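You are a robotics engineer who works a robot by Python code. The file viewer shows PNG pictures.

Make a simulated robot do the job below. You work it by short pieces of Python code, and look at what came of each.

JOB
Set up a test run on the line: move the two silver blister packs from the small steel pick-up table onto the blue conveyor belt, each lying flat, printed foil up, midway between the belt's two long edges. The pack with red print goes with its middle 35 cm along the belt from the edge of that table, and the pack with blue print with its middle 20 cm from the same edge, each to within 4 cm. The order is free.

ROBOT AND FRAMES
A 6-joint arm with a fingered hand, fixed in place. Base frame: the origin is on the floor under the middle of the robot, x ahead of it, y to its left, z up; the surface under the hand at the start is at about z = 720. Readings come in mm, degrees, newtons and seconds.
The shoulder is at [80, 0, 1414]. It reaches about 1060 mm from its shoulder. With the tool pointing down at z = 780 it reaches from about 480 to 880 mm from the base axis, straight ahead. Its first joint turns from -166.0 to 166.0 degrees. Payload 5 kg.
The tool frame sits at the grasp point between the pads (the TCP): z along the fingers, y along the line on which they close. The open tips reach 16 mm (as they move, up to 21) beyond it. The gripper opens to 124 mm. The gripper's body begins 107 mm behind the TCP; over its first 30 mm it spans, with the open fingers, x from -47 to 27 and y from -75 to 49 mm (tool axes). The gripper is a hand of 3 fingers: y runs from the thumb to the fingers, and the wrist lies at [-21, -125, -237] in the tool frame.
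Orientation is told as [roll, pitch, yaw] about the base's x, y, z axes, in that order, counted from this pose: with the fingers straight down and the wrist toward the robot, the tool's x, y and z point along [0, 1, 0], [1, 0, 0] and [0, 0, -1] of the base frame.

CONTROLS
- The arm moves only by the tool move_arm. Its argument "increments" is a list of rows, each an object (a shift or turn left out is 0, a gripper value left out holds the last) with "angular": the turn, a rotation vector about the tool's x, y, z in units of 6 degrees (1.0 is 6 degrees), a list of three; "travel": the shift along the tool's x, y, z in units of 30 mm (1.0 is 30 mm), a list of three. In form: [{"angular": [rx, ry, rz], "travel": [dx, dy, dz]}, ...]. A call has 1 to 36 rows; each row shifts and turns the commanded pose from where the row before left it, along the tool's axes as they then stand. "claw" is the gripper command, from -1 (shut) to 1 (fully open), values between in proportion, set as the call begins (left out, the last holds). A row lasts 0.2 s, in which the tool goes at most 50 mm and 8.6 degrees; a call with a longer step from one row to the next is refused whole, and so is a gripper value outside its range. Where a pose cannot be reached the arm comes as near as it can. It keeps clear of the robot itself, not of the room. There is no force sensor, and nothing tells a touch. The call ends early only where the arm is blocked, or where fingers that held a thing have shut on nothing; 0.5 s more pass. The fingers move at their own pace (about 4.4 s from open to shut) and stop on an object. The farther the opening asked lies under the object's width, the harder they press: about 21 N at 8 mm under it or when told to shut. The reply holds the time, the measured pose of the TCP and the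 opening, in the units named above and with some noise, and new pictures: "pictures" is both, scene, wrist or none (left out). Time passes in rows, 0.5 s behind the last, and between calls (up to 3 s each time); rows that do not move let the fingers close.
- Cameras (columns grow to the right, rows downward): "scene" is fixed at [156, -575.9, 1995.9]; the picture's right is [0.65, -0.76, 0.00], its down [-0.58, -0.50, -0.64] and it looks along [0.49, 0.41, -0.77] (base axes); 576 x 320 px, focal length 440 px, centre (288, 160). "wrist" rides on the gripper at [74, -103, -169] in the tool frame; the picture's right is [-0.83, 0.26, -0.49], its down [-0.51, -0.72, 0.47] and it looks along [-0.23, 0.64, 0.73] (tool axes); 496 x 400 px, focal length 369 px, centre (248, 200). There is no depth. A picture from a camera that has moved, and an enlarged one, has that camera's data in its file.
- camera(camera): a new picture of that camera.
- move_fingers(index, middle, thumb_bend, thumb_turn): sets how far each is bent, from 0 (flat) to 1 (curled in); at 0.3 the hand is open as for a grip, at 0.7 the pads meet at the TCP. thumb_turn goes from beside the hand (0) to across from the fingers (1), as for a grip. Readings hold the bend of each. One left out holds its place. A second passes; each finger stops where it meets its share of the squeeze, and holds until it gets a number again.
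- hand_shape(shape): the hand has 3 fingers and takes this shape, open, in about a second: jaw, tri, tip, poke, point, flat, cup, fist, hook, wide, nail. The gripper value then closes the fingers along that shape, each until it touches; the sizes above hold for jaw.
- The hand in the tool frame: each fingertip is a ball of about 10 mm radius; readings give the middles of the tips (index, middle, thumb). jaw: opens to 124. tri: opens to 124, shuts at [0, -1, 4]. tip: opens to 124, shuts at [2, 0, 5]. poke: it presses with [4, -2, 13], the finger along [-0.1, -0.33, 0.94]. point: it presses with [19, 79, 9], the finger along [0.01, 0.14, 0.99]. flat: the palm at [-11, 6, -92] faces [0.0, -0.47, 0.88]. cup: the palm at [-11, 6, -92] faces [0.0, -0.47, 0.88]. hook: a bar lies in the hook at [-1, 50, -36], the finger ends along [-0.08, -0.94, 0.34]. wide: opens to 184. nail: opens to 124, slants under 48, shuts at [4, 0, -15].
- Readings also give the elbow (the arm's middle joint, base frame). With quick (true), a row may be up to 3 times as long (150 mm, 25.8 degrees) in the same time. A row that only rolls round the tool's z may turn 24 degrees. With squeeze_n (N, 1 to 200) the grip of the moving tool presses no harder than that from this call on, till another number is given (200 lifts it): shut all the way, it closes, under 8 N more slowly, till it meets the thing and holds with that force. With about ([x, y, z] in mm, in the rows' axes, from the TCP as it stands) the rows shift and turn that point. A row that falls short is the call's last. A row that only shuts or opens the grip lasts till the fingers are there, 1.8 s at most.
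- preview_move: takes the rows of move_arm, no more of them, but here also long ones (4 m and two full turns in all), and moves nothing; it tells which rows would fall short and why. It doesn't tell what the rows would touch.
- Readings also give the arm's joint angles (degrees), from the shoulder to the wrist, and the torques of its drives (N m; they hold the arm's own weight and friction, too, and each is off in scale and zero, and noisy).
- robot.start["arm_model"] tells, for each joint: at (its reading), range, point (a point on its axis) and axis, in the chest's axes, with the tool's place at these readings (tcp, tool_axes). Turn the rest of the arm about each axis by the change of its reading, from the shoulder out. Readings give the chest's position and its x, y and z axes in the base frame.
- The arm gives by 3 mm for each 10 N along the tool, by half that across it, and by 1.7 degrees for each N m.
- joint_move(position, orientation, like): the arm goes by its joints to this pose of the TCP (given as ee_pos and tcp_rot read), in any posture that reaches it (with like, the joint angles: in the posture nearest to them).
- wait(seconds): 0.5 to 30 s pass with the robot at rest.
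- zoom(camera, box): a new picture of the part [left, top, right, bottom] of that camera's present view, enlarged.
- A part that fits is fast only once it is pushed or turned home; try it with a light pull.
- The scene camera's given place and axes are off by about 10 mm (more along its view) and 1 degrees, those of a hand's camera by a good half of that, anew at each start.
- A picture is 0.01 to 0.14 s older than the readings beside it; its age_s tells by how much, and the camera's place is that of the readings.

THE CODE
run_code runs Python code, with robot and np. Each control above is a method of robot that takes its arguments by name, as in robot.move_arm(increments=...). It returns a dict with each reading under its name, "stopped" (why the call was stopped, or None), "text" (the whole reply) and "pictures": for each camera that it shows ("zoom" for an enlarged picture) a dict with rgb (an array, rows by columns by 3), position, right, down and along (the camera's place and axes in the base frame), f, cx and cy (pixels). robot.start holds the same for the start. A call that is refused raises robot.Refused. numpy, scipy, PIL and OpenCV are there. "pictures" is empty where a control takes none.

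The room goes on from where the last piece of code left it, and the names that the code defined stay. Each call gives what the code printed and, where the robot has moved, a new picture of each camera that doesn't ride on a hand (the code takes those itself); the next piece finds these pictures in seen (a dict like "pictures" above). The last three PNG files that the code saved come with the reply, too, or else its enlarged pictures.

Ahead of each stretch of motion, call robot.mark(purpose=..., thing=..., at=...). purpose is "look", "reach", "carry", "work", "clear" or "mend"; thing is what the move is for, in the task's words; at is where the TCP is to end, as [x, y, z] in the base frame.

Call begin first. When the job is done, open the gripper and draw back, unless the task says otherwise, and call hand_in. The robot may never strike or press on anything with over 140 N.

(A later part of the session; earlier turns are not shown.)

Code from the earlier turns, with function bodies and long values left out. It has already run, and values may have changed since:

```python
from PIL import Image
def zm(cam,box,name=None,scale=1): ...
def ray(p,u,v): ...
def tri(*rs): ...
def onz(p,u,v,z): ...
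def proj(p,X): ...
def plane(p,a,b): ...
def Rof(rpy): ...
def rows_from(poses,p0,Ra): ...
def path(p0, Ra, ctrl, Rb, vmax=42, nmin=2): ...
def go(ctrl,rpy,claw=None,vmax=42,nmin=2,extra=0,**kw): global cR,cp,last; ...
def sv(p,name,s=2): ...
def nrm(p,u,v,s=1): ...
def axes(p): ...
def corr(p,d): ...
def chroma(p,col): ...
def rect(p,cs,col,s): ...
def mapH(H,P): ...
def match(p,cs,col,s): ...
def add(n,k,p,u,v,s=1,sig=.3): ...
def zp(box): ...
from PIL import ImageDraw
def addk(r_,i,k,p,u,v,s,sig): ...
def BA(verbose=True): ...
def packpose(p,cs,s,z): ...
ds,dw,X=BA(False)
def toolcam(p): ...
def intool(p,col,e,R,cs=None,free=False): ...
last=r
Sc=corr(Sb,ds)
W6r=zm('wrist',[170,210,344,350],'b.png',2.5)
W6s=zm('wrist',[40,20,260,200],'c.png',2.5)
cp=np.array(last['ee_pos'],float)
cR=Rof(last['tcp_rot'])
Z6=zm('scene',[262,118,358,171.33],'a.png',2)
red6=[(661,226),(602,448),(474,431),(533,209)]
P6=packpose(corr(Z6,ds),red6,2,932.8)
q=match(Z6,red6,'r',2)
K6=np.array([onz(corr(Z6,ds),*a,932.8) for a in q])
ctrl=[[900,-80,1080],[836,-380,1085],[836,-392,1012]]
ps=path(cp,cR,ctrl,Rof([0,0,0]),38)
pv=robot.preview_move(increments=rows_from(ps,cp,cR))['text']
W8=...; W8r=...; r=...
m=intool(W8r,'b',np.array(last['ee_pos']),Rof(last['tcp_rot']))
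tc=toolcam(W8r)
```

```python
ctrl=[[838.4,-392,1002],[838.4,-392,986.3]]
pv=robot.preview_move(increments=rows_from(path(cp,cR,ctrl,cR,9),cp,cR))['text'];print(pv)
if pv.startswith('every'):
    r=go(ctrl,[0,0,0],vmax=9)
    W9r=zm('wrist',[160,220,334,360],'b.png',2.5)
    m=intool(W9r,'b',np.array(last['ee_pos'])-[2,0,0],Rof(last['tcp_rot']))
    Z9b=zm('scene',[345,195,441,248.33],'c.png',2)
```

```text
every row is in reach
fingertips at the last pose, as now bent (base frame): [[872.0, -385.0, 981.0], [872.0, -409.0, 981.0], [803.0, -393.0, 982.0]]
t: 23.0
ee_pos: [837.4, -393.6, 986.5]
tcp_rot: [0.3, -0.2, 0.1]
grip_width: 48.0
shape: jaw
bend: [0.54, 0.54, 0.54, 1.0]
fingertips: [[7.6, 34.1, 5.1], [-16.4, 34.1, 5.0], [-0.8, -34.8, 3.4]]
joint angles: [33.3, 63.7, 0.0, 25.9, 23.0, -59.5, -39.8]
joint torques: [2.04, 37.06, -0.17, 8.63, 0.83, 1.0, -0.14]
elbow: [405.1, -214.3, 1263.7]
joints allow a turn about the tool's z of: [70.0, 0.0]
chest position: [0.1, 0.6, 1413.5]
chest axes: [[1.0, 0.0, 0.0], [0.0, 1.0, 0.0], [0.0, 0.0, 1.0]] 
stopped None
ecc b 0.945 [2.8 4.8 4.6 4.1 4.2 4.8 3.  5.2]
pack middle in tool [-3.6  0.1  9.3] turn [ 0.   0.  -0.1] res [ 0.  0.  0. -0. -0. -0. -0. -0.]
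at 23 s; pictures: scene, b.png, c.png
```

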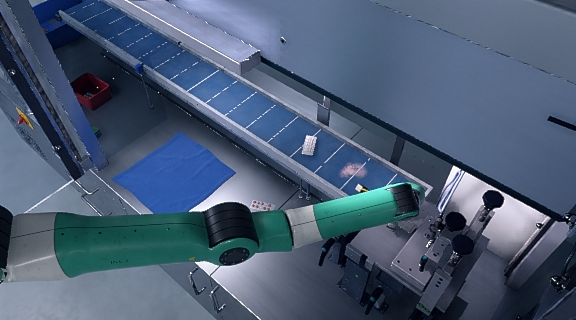

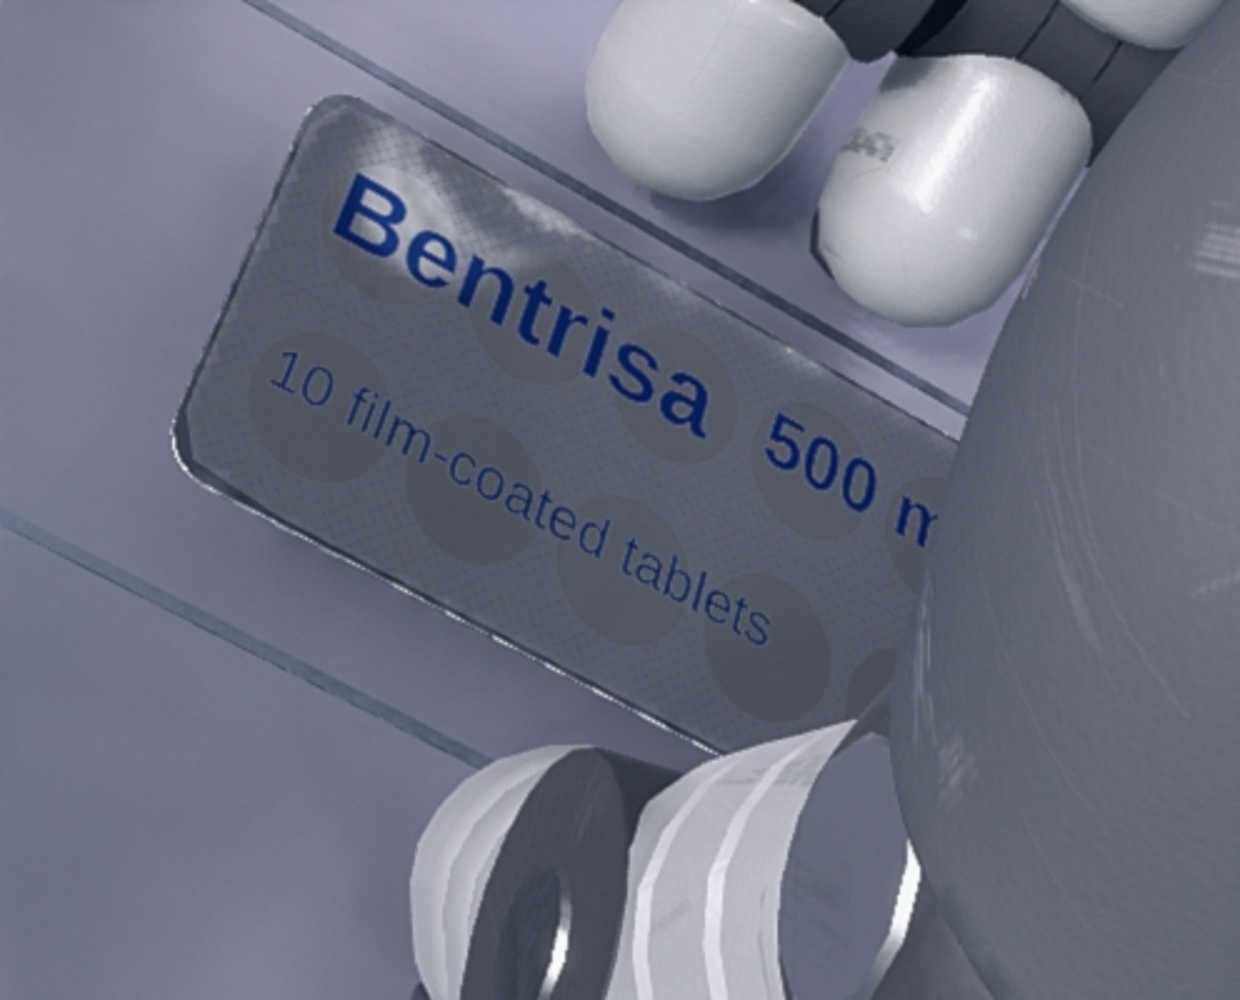

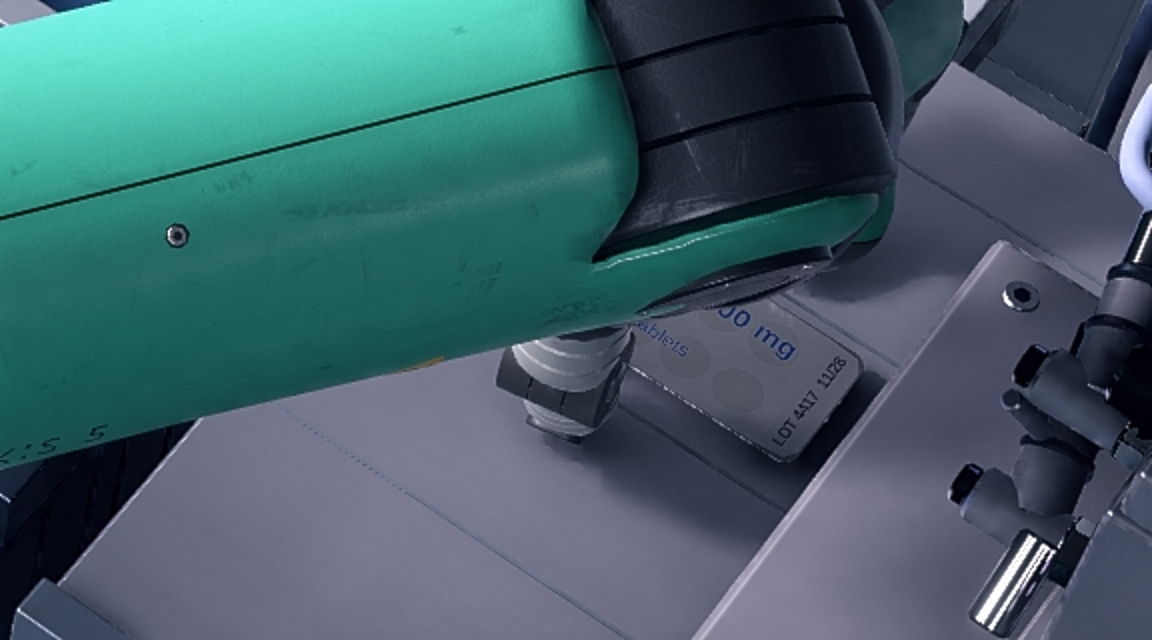

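```python
r=robot.move_arm(increments=[{'travel':[0,0,0]}],claw=-1+2*29/124,squeeze_n=3,pictures='wrist');last=r;print(r['text'],r['stopped'])
W10r=zm('wrist',[160,220,334,360],'b.png',2.5)
m=intool(W10r,'b',np.array([837.1,-393.3,985.4]),cR)
Z10=zm('scene',[345,195,441,248.33],'c.png',2)
```

```text
t: 24.9
ee_pos: [839.3, -392.2, 986.8]
tcp_rot: [0.3, -0.2, 0.1]
grip_width: 27.5
shape: jaw
bend: [0.62, 0.62, 0.61, 1.0]
fingertips: [[7.5, 23.6, 5.1], [-16.0, 23.8, 4.9], [-1.3, -24.8, 3.8]]
joint angles: [33.3, 63.7, 0.0, 26.0, 22.9, -59.5, -39.7]
joint torques: [1.99, 36.47, -0.26, 8.24, 0.8, 0.93, -0.17]
elbow: [405.1, -214.3, 1263.7]
joints allow a turn about the tool's z of: [70.0, 0.0]
chest position: [0.1, 0.7, 1413.5]
chest axes: [[1.0, 0.0, 0.0], [0.0, 1.0, 0.0], [0.0, 0.0, 1.0]] None
ecc b 0.919 [-0.9 14.4 -1.5 14.7 -2.1 13.6 -1.7 13.3]
pack middle in tool [-3.5 -2.4  9.9] turn [ 0.  -0.   0.2] res [ 0.1 -0.6 -0.3 -0.3  0.   0.6  0.2  0.3]
at 25 s; pictures: scene, b.png, c.png
```

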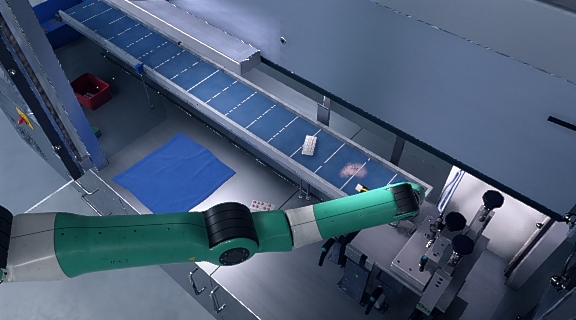

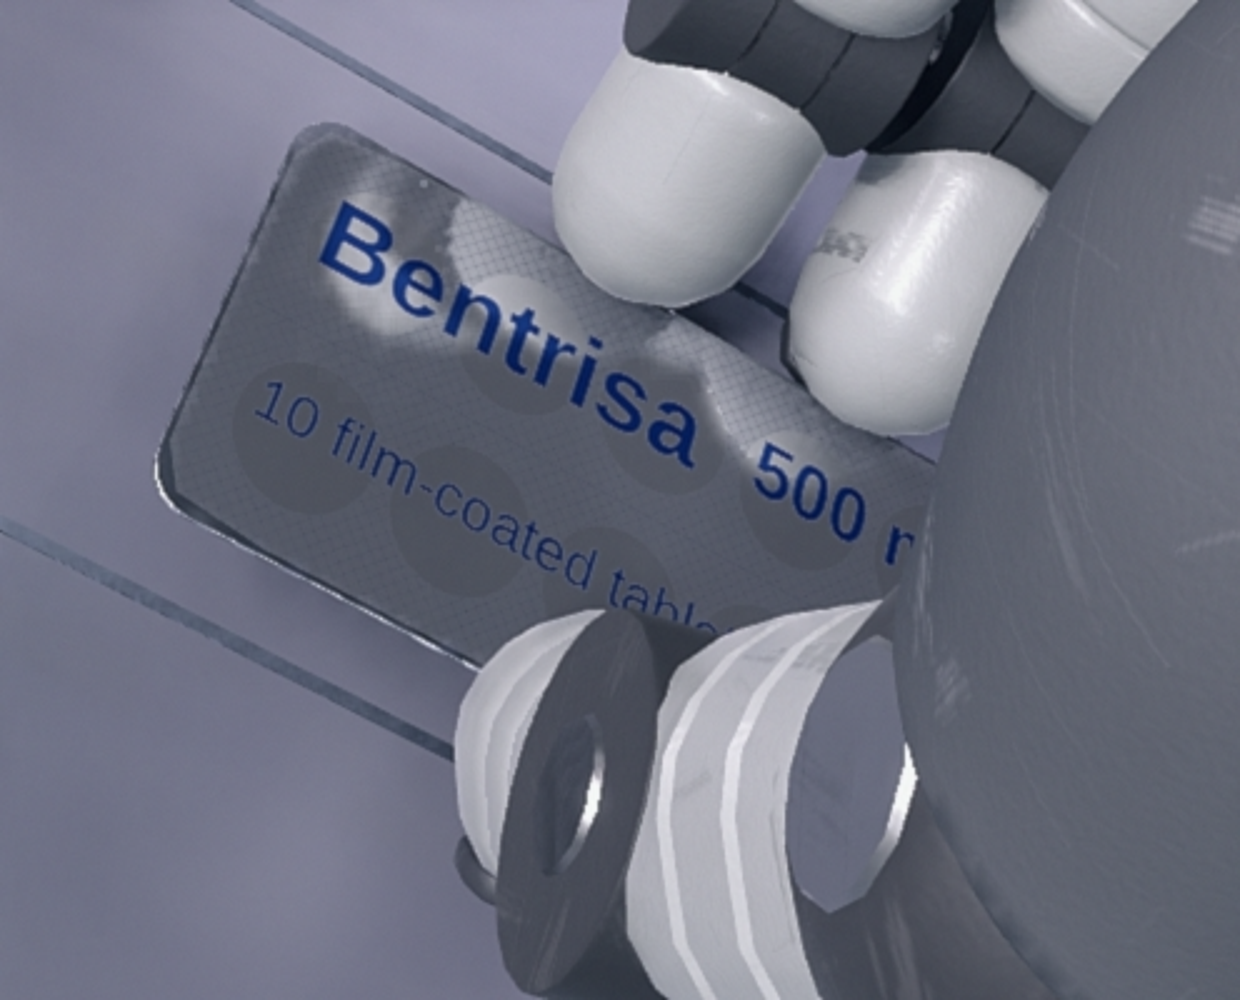

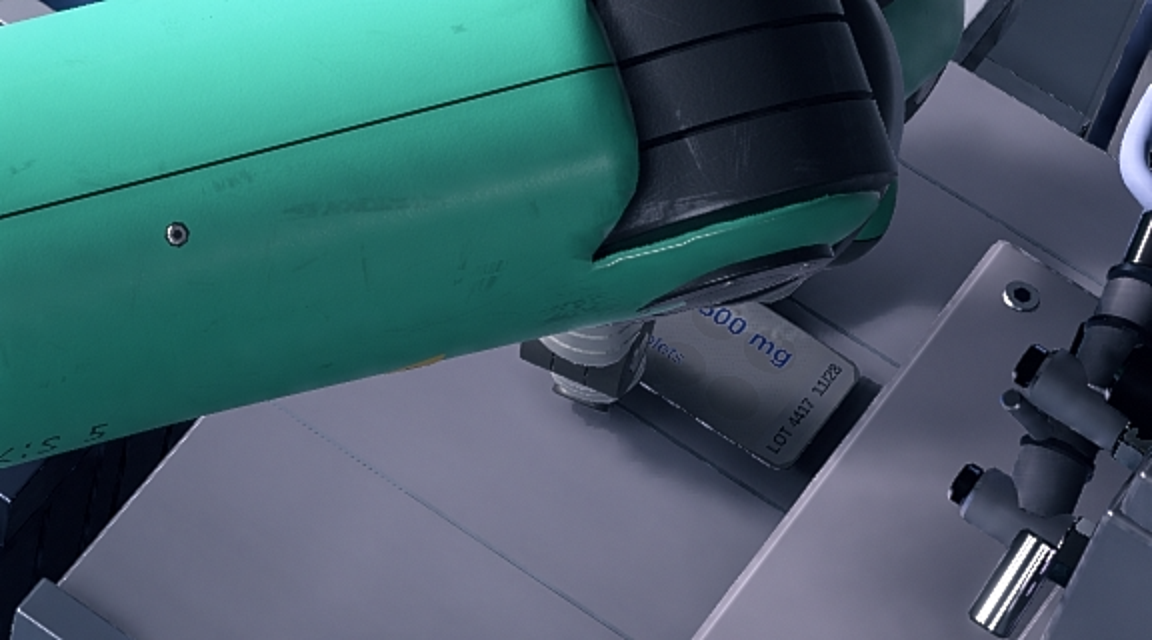

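```python
robot.mark(purpose='carry',thing='blister pack with blue print',at=[928,-126,943])
r=go([[838.4,-392,1000]],[0,0,0],vmax=8)
W11r=zm('wrist',[160,220,334,360],'b.png',2.5)
m=intool(W11r,'b',np.array([839.5,-393.3,986]),cR)
Z11=zm('scene',[345,195,441,248.33],'c.png',2)
```

```text
t: 25.9
ee_pos: [837.9, -392.7, 998.7]
tcp_rot: [0.2, -0.2, 0.1]
grip_width: 28.9
shape: jaw
bend: [0.61, 0.61, 0.61, 1.0]
fingertips: [[8.8, 24.0, 5.6], [-16.1, 24.1, 5.3], [-0.9, -26.6, 3.6]]
joint angles: [33.3, 62.8, 0.0, 29.7, 22.3, -62.2, -38.4]
joint torques: [2.09, 37.75, 0.12, 8.83, 0.96, 1.0, -0.12]
elbow: [404.1, -213.1, 1259.2]
joints allow a turn about the tool's z of: [80.0, 0.0]
chest position: [0.2, 0.6, 1413.5]
chest axes: [[1.0, 0.0, -0.0001], [0.0, 1.0, 0.0001], [0.0001, -0.0001, 1.0]] 
stopped None
Traceback (most recent call last):
  File "code24", line 4, in <module>
    m=intool(W11r,'b',np.array([839.5,-393.3,986]),cR)
  File "code14", line 9, in intool
    q=match(p,cs,col,1);m=C.mean(0)
  File "code8", line 23, in match
    cc,A=cv2.findTransformECC(REF[col][1][15:-15,15:-15].copy(),im[15:-15,15:-15].copy(),A,cv2.MOTION_AFFINE,(3,200,1e-6),None,5)
         ~~~~~~~~~~~~~~~~~~~~^^^^^^^^^^^^^^^^^^^^^^^^^^^^^^^^^^^^^^^^^^^^^^^^^^^^^^^^^^^^^^^^^^^^^^^^^^^^^^^^^^^^^^^^^^^^^^^^^^^^
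cv2.error: OpenCV(4.12.0) /io/opencv/modules/video/src/ecc.cpp:589: error: (-7:Iterations do not converge) The algorithm stopped before its convergence. The correlation is going to be minimized. Images may be uncorrelated or non-overlapped in function 'findTransformECC'
at 26 s; pictures: scene, b.png
```

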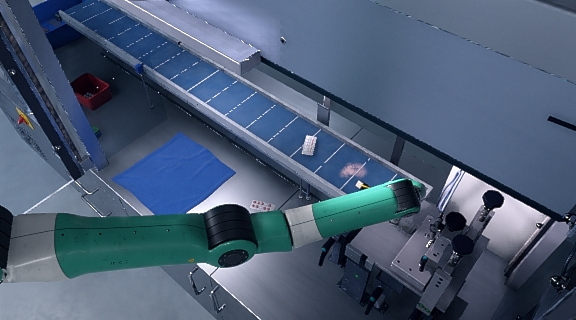

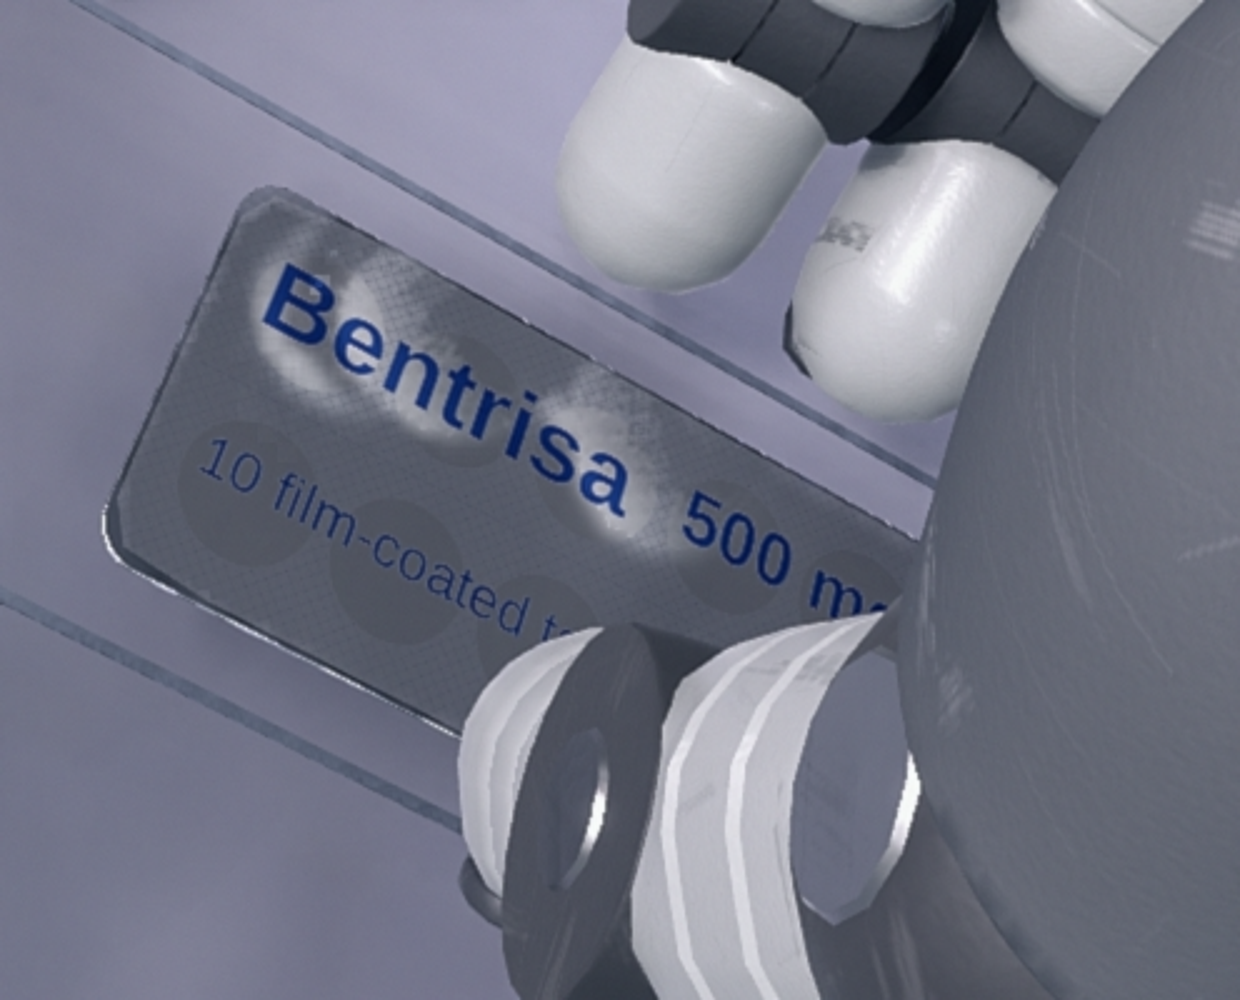

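```python
m=intool(W11r,'b',np.array([839.5,-393.3,998]),cR)
m=intool(W11r,'b',np.array([839.5,-393.3,998]),cR,free=True)
m=intool(W10r,'b',np.array([839.5,-393.3,986]),cR,free=True)
m=intool(W9r,'b',np.array([837.1,-393.3,985.4]),cR,free=True)
def over(p,r_,name):
    tc=toolcam(p);im=Image.fromarray(p['rgb']).resize((1240,1000),Image.BICUBIC);d=ImageDraw.Draw(im)
    for t in r_:
        c=proj(tc,t)*2.5;rr=10/np.linalg.norm(t-tc['position'])*tc['f']*2.5;d.ellipse([*(c-rr),*(c+rr)],outline='red')
    im.save(name)
Z11=zm('scene',[345,195,441,248.33])
ims=[Image.fromarray(z['rgb']).crop((235,130,455,250)).resize((1100,600),Image.BICUBIC) for z in (Z10,Z11)]
o=Image.new('RGB',(1100,1200));o.paste(ims[0],(0,0));o.paste(ims[1],(0,600));o.save('a.png')
zm('wrist',[200,300,283,367],'b.png',2)
Image.fromarray(Z6['rgb']).crop((150,30,350,180)).resize((1200,900),Image.BICUBIC).save('c.png')
```

```text
ecc b 0.922 [2.6 2.2 1.6 1.  1.5 0.6 2.1 1.5]
pack middle in tool [-4.2 -2.2 22.6] turn [ 0.  -0.  -0.1] res [-0.1 -0.5 -0.3 -0.2  0.1  0.4  0.3  0.2]
ecc b 0.922 [2.6 2.2 1.6 1.  1.5 0.6 2.1 1.5]
pack middle in tool [-4.5 -1.8 23.4] turn [ 0.1 -0.8  0.2] res [-0.1  0.   0.  -0.  -0.1  0.1  0.1 -0. ]
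ecc b 0.916 [ 0.1  0.4  0.3  1.  -0.6 -0.  -0.8 -0.5]
pack middle in tool [-3.8 -2.  10.7] turn [ 0.6 -0.9  0.7] res [-0.   0.   0.  -0.1 -0.1  0.1  0.1 -0.1]
ecc b 0.944 [ 0.1  0.1  0.6 -0.9  0.5 -0.8  0.1 -0.1]
pack middle in tool [-3.6  0.1  9.3] turn [ 0.3 -0.2 -0. ] res [ 0.  0. -0. -0.  0.  0. -0. -0.]
at 26 s; pictures: a.png, b.png, c.png
```

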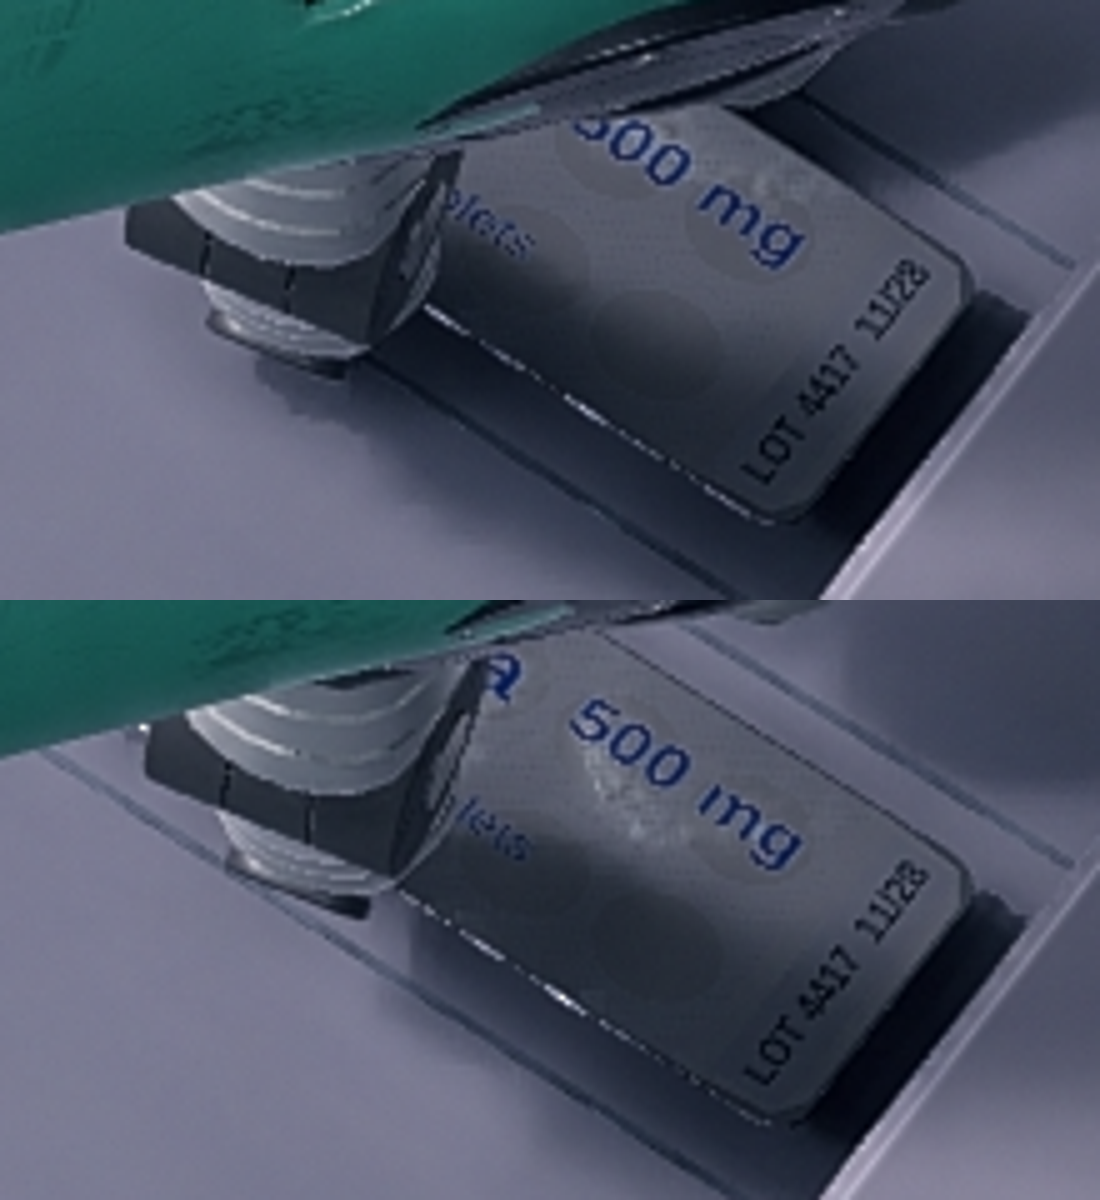

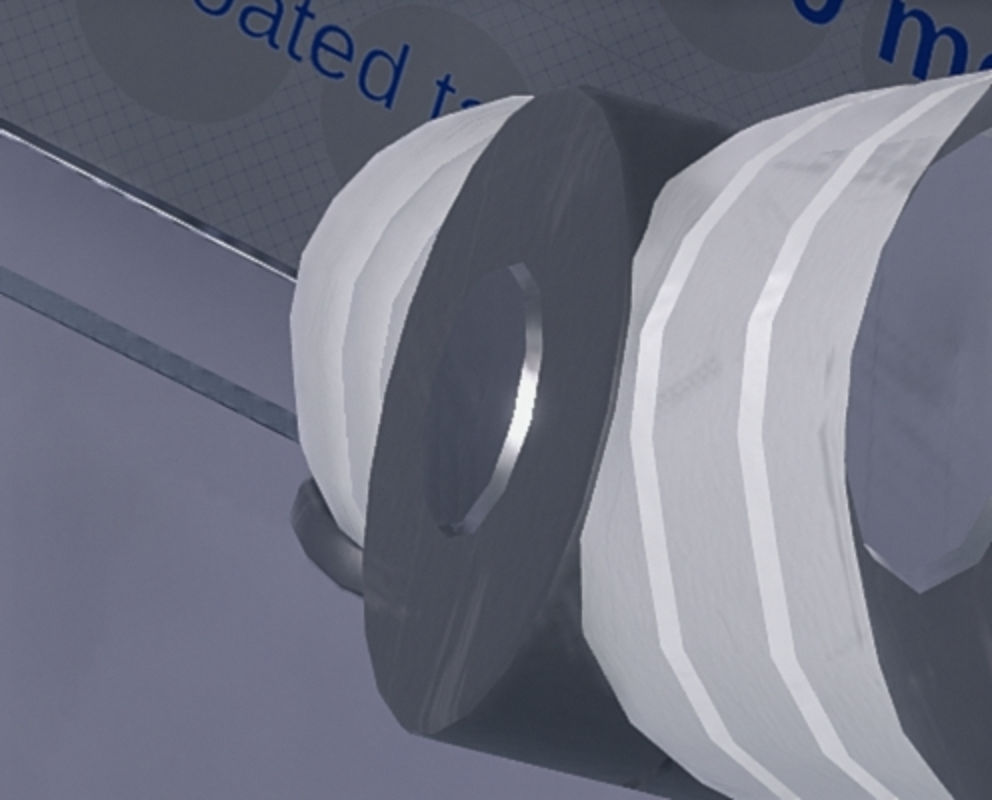

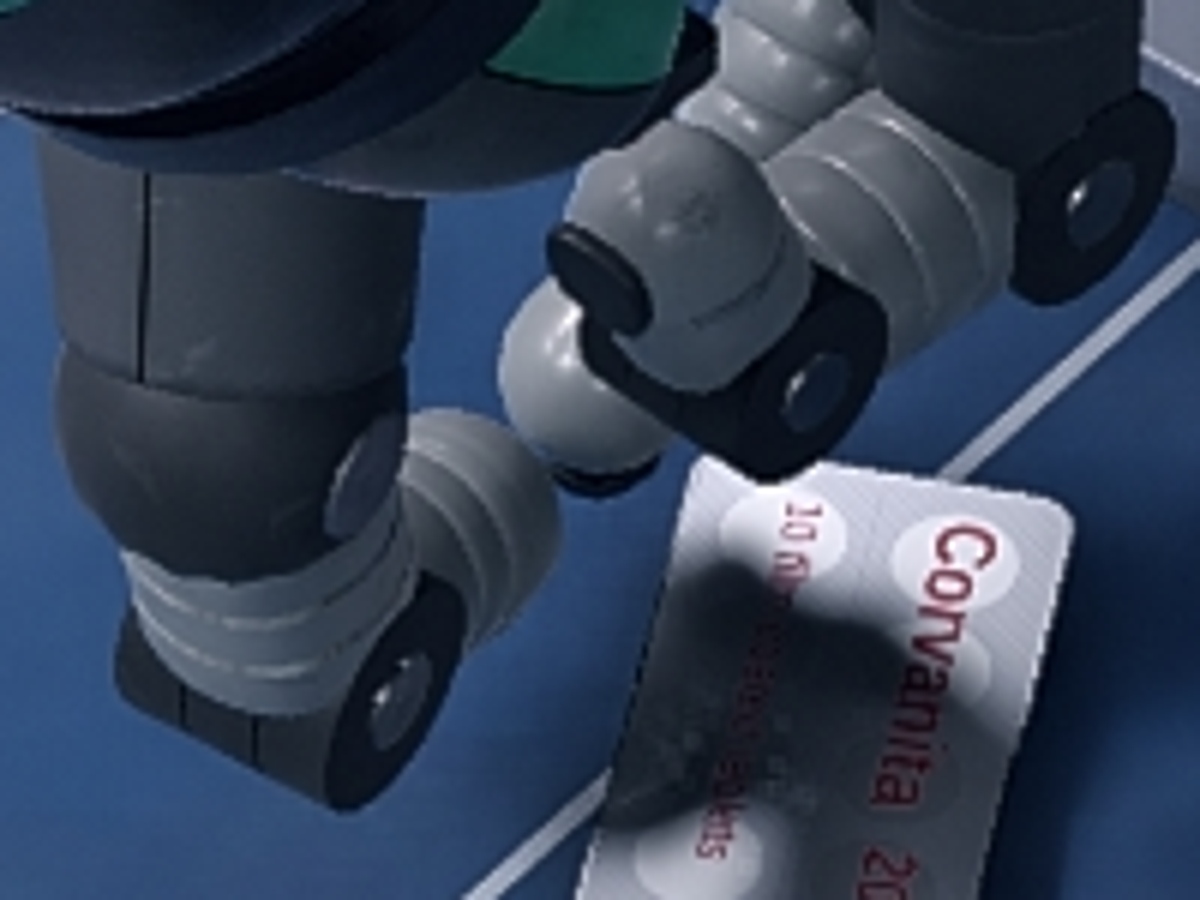

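```python
robot.mark(purpose='mend',thing='blister pack with blue print',at=[837,-393,985])
r=go([[837.0,-392,986.3]],[0,-2,0],claw=-1+2*42/124,vmax=5)
W12r=zm('wrist',[160,220,334,360],'a.png',2.5)
Z12=zm('scene',[345,195,441,248.33])
try: m=intool(W12r,'b',np.array([838.5,-393.3,985.5]),cR)
except Exception as e: print(e)
Image.fromarray(Z12['rgb']).crop((235,130,455,250)).resize((1100,600),Image.BICUBIC).save('b.png')
```

```text
t: 27.2
ee_pos: [836.6, -393.3, 985.1]
tcp_rot: [0.2, -2.3, 0.0]
grip_width: 41.3
shape: jaw
bend: [0.57, 0.57, 0.57, 1.0]
fingertips: [[8.5, 30.1, 5.1], [-15.9, 30.2, 4.5], [-0.1, -31.5, 4.2]]
joint angles: [33.7, 59.9, 0.0, 32.8, 23.8, -60.9, -39.4]
joint torques: [1.87, 37.35, -0.5, 8.8, 0.89, 1.02, -0.27]
elbow: [394.8, -210.9, 1240.0]
joints allow a turn about the tool's z of: [80.0, 0.0]
chest position: [0.1, 0.6, 1413.5]
chest axes: [[1.0, 0.0, 0.0], [0.0, 1.0, 0.0001], [0.0, -0.0001, 1.0]] 
stopped None
ecc b 0.928 [ 4.2 -2.7  4.3 -2.9  4.4 -2.9  4.3 -2.7]
pack middle in tool [-4.4 -1.2  9.3] turn [ 0.  0. -0.] res [ 0.1  0.   0.  -0.  -0.   0.  -0.1  0. ]
at 27 s; pictures: scene, a.png, b.png
```

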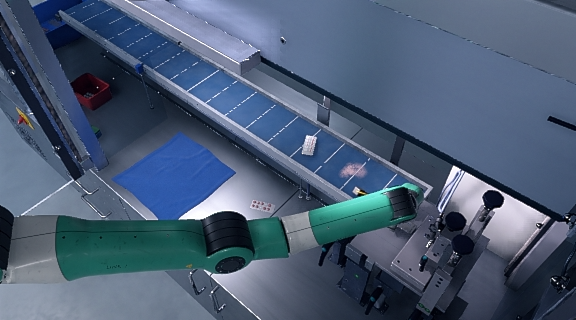

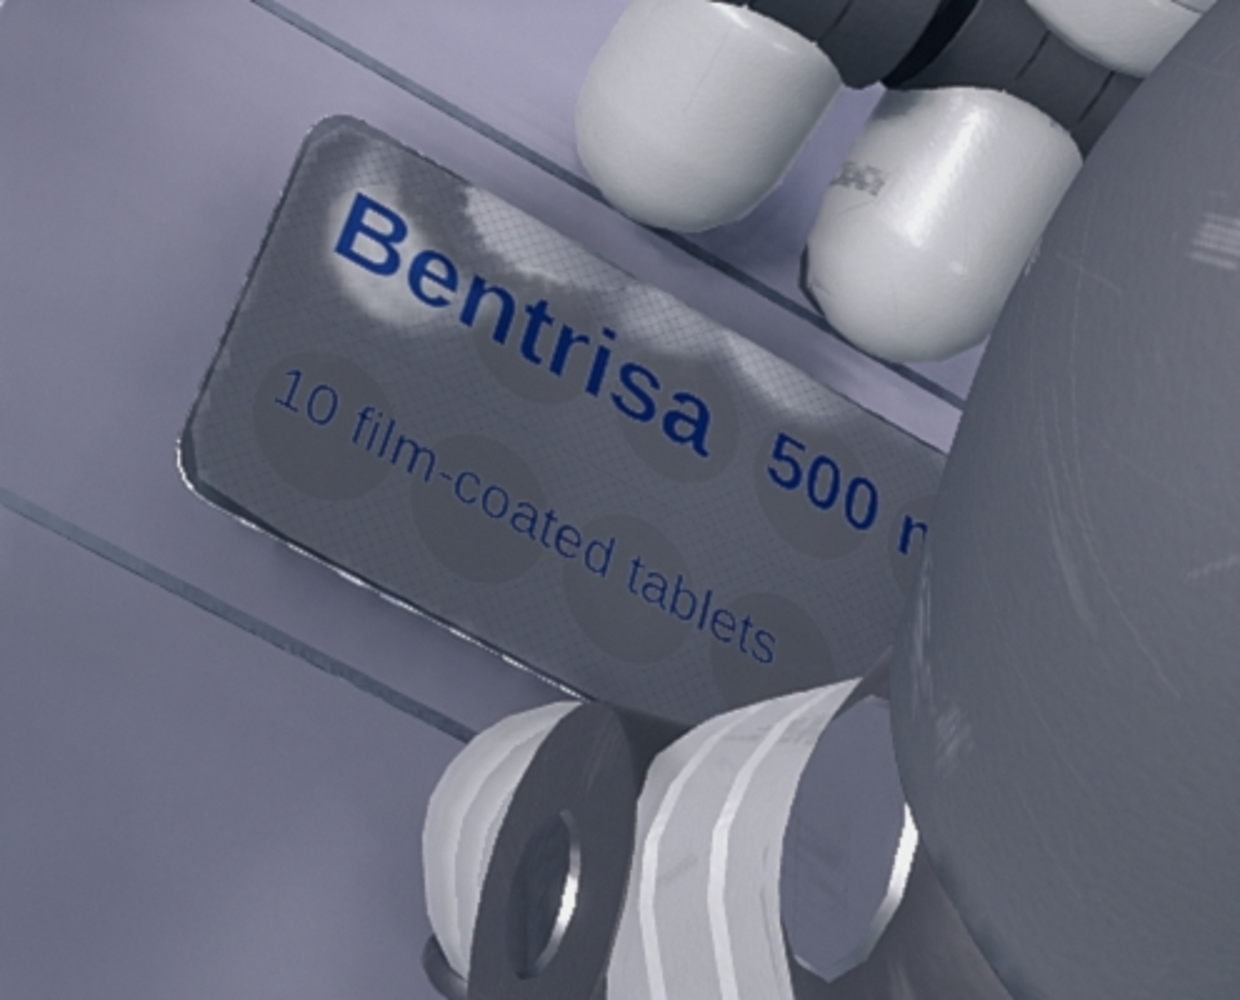

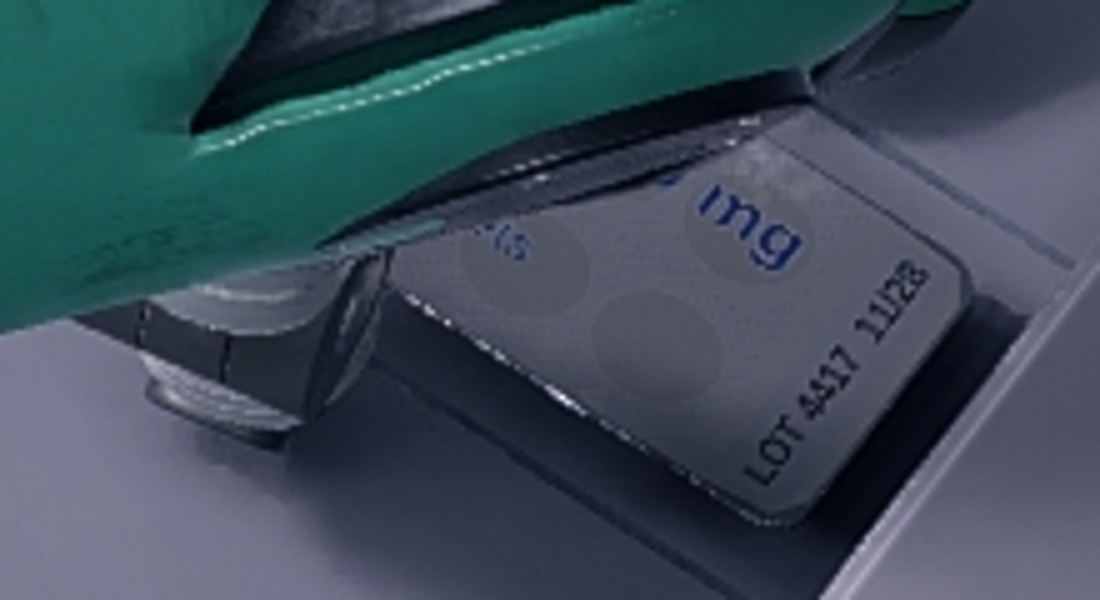

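```python
r=go([[837.0,-392,985.6]],[0,-2,0],claw=-1,squeeze_n=3,nmin=1,extra=4)
W13r=zm('wrist',[160,220,334,360],'a.png',2.5)
Z13=zm('scene',[345,195,441,248.33])
try: m=intool(W13r,'b',np.array([838.5,-392.5,985.5]),cR)
except Exception as e: print(e)
Image.fromarray(Z13['rgb']).crop((235,130,455,250)).resize((1100,600),Image.BICUBIC).save('b.png')
```

```text
t: 28.9
ee_pos: [837.7, -392.8, 985.8]
tcp_rot: [0.1, -2.4, 0.1]
grip_width: 27.2
shape: jaw
bend: [0.64, 0.63, 0.61, 1.0]
fingertips: [[8.2, 20.2, 3.5], [-15.7, 20.1, 4.6], [-0.3, -24.0, 3.4]]
joint angles: [33.7, 59.8, 0.0, 33.2, 23.8, -60.9, -39.4]
joint torques: [2.06, 32.99, -0.08, 6.79, 0.68, 0.66, -0.2]
elbow: [396.8, -207.6, 1237.2]
joints allow a turn about the tool's z of: [80.0, 0.0]
chest position: [-0.0, 0.7, 1413.5]
chest axes: [[1.0, 0.0, 0.0001], [0.0, 1.0, 0.0], [-0.0001, 0.0, 1.0]] 
stopped None
ecc b 0.917 [-1.9  0.1 -3.7  6.7 -5.1  3.3 -3.9 -1.3]
pack middle in tool [-4.  -1.7 10.5] turn [ 0.  -0.   1.4] res [ 0.2 -0.5 -0.2 -0.3 -0.1  0.5  0.1  0.3]
at 29 s; pictures: scene, a.png, b.png
```

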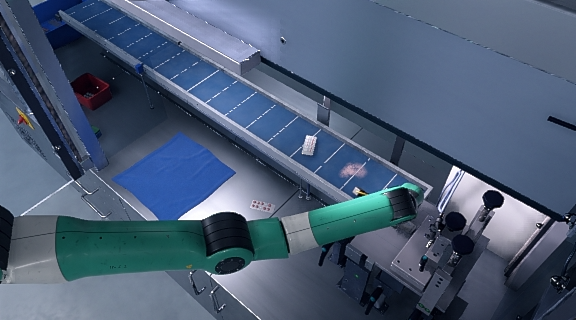

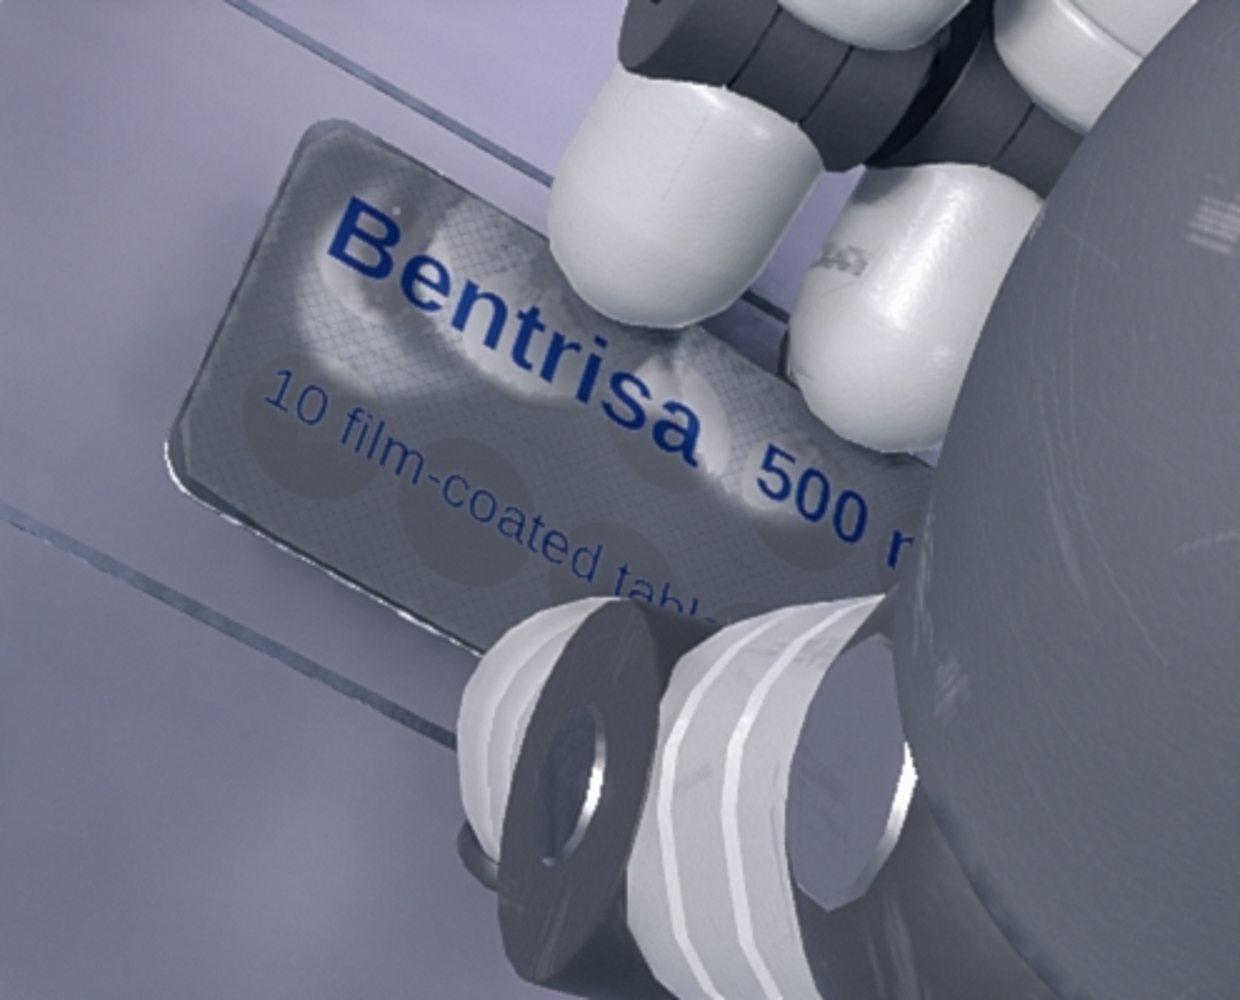

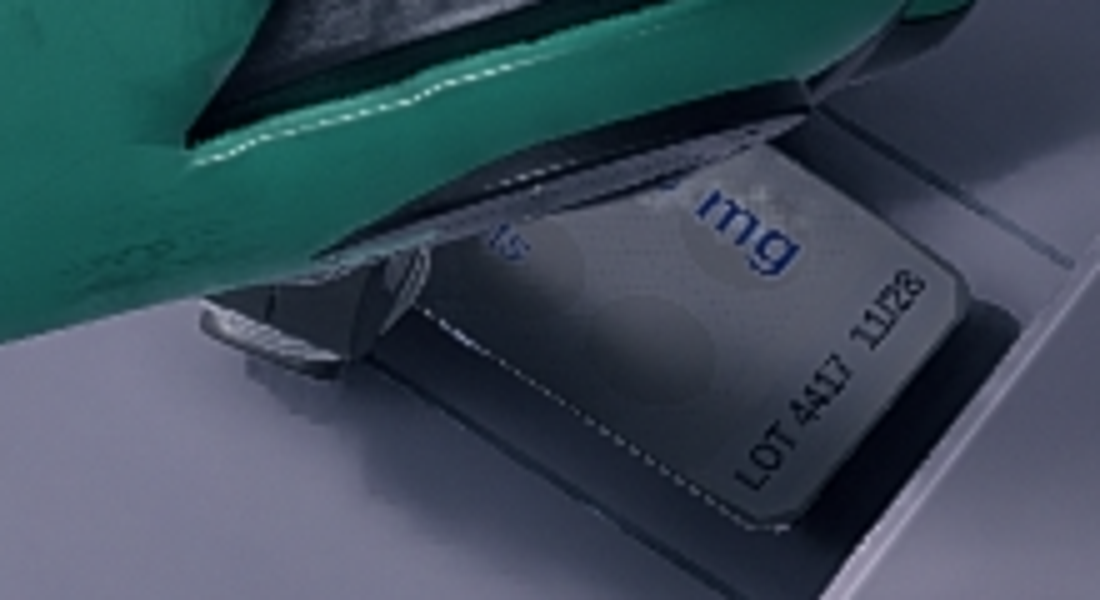

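```python
robot.mark(purpose='carry',thing='blister pack with blue print',at=[928,-126,943])
r=go([[837.0,-392,996]],[0,-2,0],vmax=7)
W14r=zm('wrist',[160,220,334,360],'a.png',2.5)
```

```text
t: 29.8
ee_pos: [836.9, -393.7, 995.2]
tcp_rot: [0.3, -2.2, 0.1]
grip_width: 22.5
shape: jaw
bend: [0.63, 0.63, 0.62, 1.0]
fingertips: [[8.2, 20.5, 5.3], [-15.0, 19.9, 5.1], [0.1, -21.8, 3.6]]
joint angles: [33.7, 59.8, 0.0, 34.6, 23.5, -62.4, -38.7]
joint torques: [1.98, 37.64, -0.28, 8.79, 1.01, 1.13, -0.17]
elbow: [396.8, -207.6, 1237.2]
joints allow a turn about the tool's z of: [80.0, -10.0]
chest position: [0.1, 0.6, 1413.5]
chest axes: [[1.0, 0.0, 0.0], [0.0, 1.0, 0.0], [0.0, 0.0, 1.0]] 
stopped None
at 30 s; pictures: scene, a.png
```

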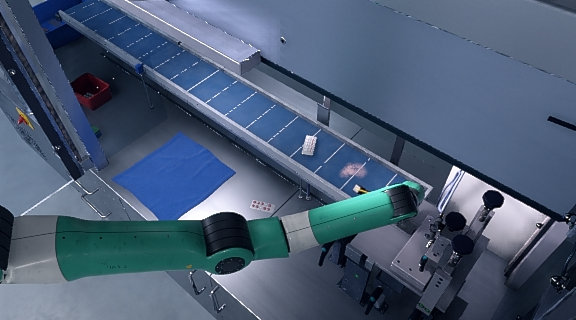

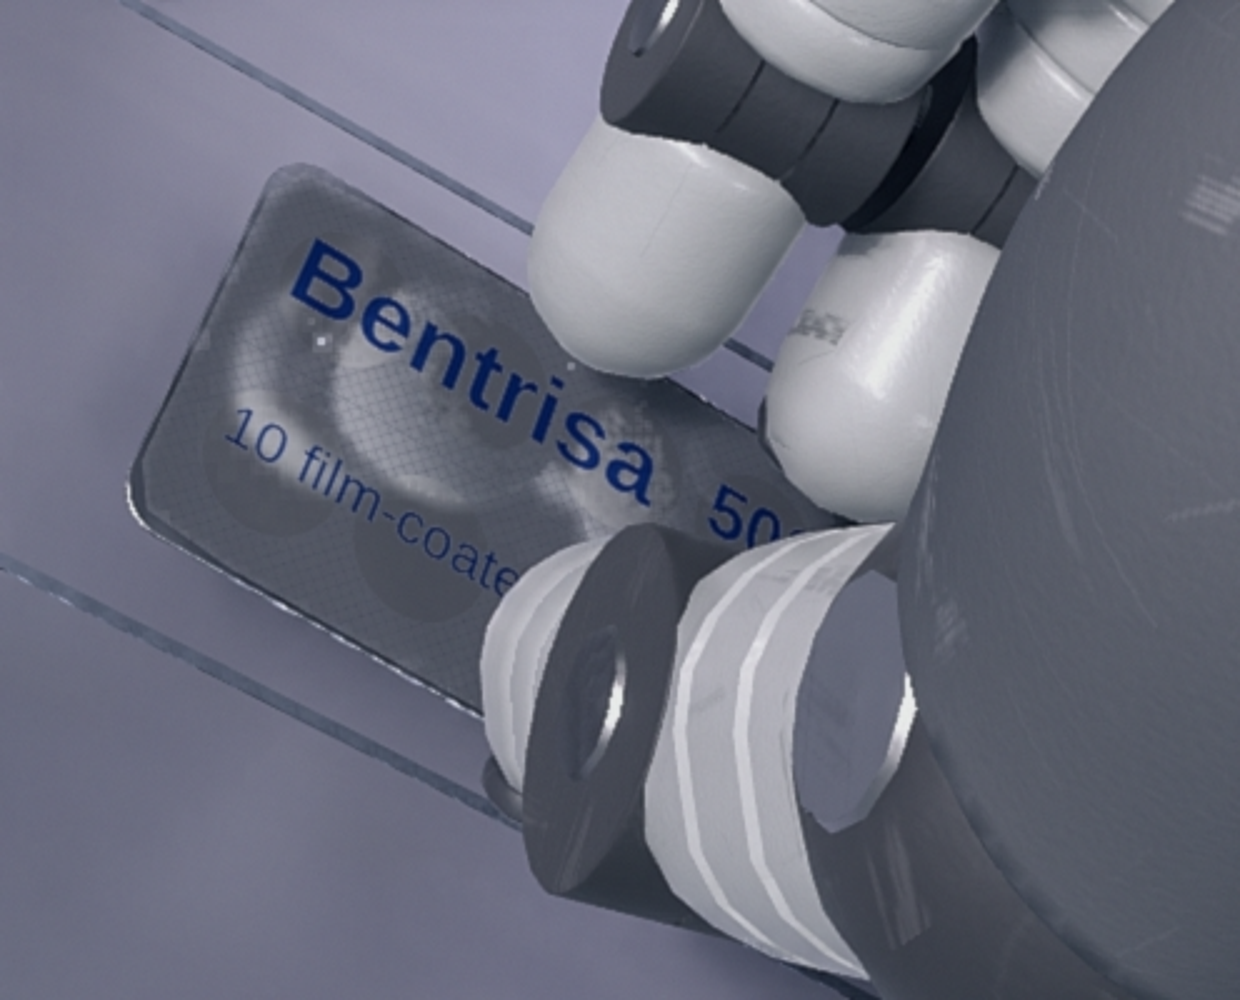

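```python
robot.mark(purpose='mend',thing='blister pack with blue print',at=[836,-400,966])
r=go([[836.6,-398,1010]],[0,-2,-1],claw=-1+2*47/124,vmax=10,squeeze_n=200)
if r['stopped']: print('STOPPED')
else:
    r=robot.hand_shape(shape='nail');last=r;print(r['grip_width'],r['fingertips'],r['ee_pos'])
W15r=zm('wrist',[160,220,334,360],'a.png',2.5)
try: m=intool(W15r,'b',cp+[2,-1,-1],cR)
except Exception as e: print(e)
```

```text
t: 31.4
ee_pos: [837.5, -399.5, 1008.8]
tcp_rot: [0.2, -2.2, -0.8]
grip_width: 46.0
shape: jaw
bend: [0.55, 0.55, 0.55, 1.0]
fingertips: [[7.7, 32.6, 4.9], [-16.2, 32.8, 5.1], [0.2, -34.4, 3.5]]
joint angles: [34.0, 60.2, 0.0, 35.9, 22.8, -63.7, -37.3]
joint torques: [1.95, 37.19, 0.02, 8.98, 0.9, 1.24, -0.22]
elbow: [393.7, -209.3, 1242.0]
joints allow a turn about the tool's z of: [80.0, -10.0]
chest position: [0.2, 0.6, 1413.5]
chest axes: [[1.0, 0.0, -0.0001], [0.0, 1.0, 0.0001], [0.0001, -0.0001, 1.0]] 
stopped None
116.1 [[0.3, 70.5, 2.6], [-13.3, -5.5, -51.6], [0.0, -71.5, 1.4]] [837.6, -399.4, 1008.7]
ecc b 0.994 [  7.6 -10.4   8.9   1.1   5.4  -2.2   4.4 -10.1]
pack middle in tool [ 1.4 -2.6 31.4] turn [ 0.  -0.   2.2] res [-0.  -0.2 -0.1 -0.1  0.1  0.2  0.1  0.1]
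at 33 s; pictures: scene, a.png
```

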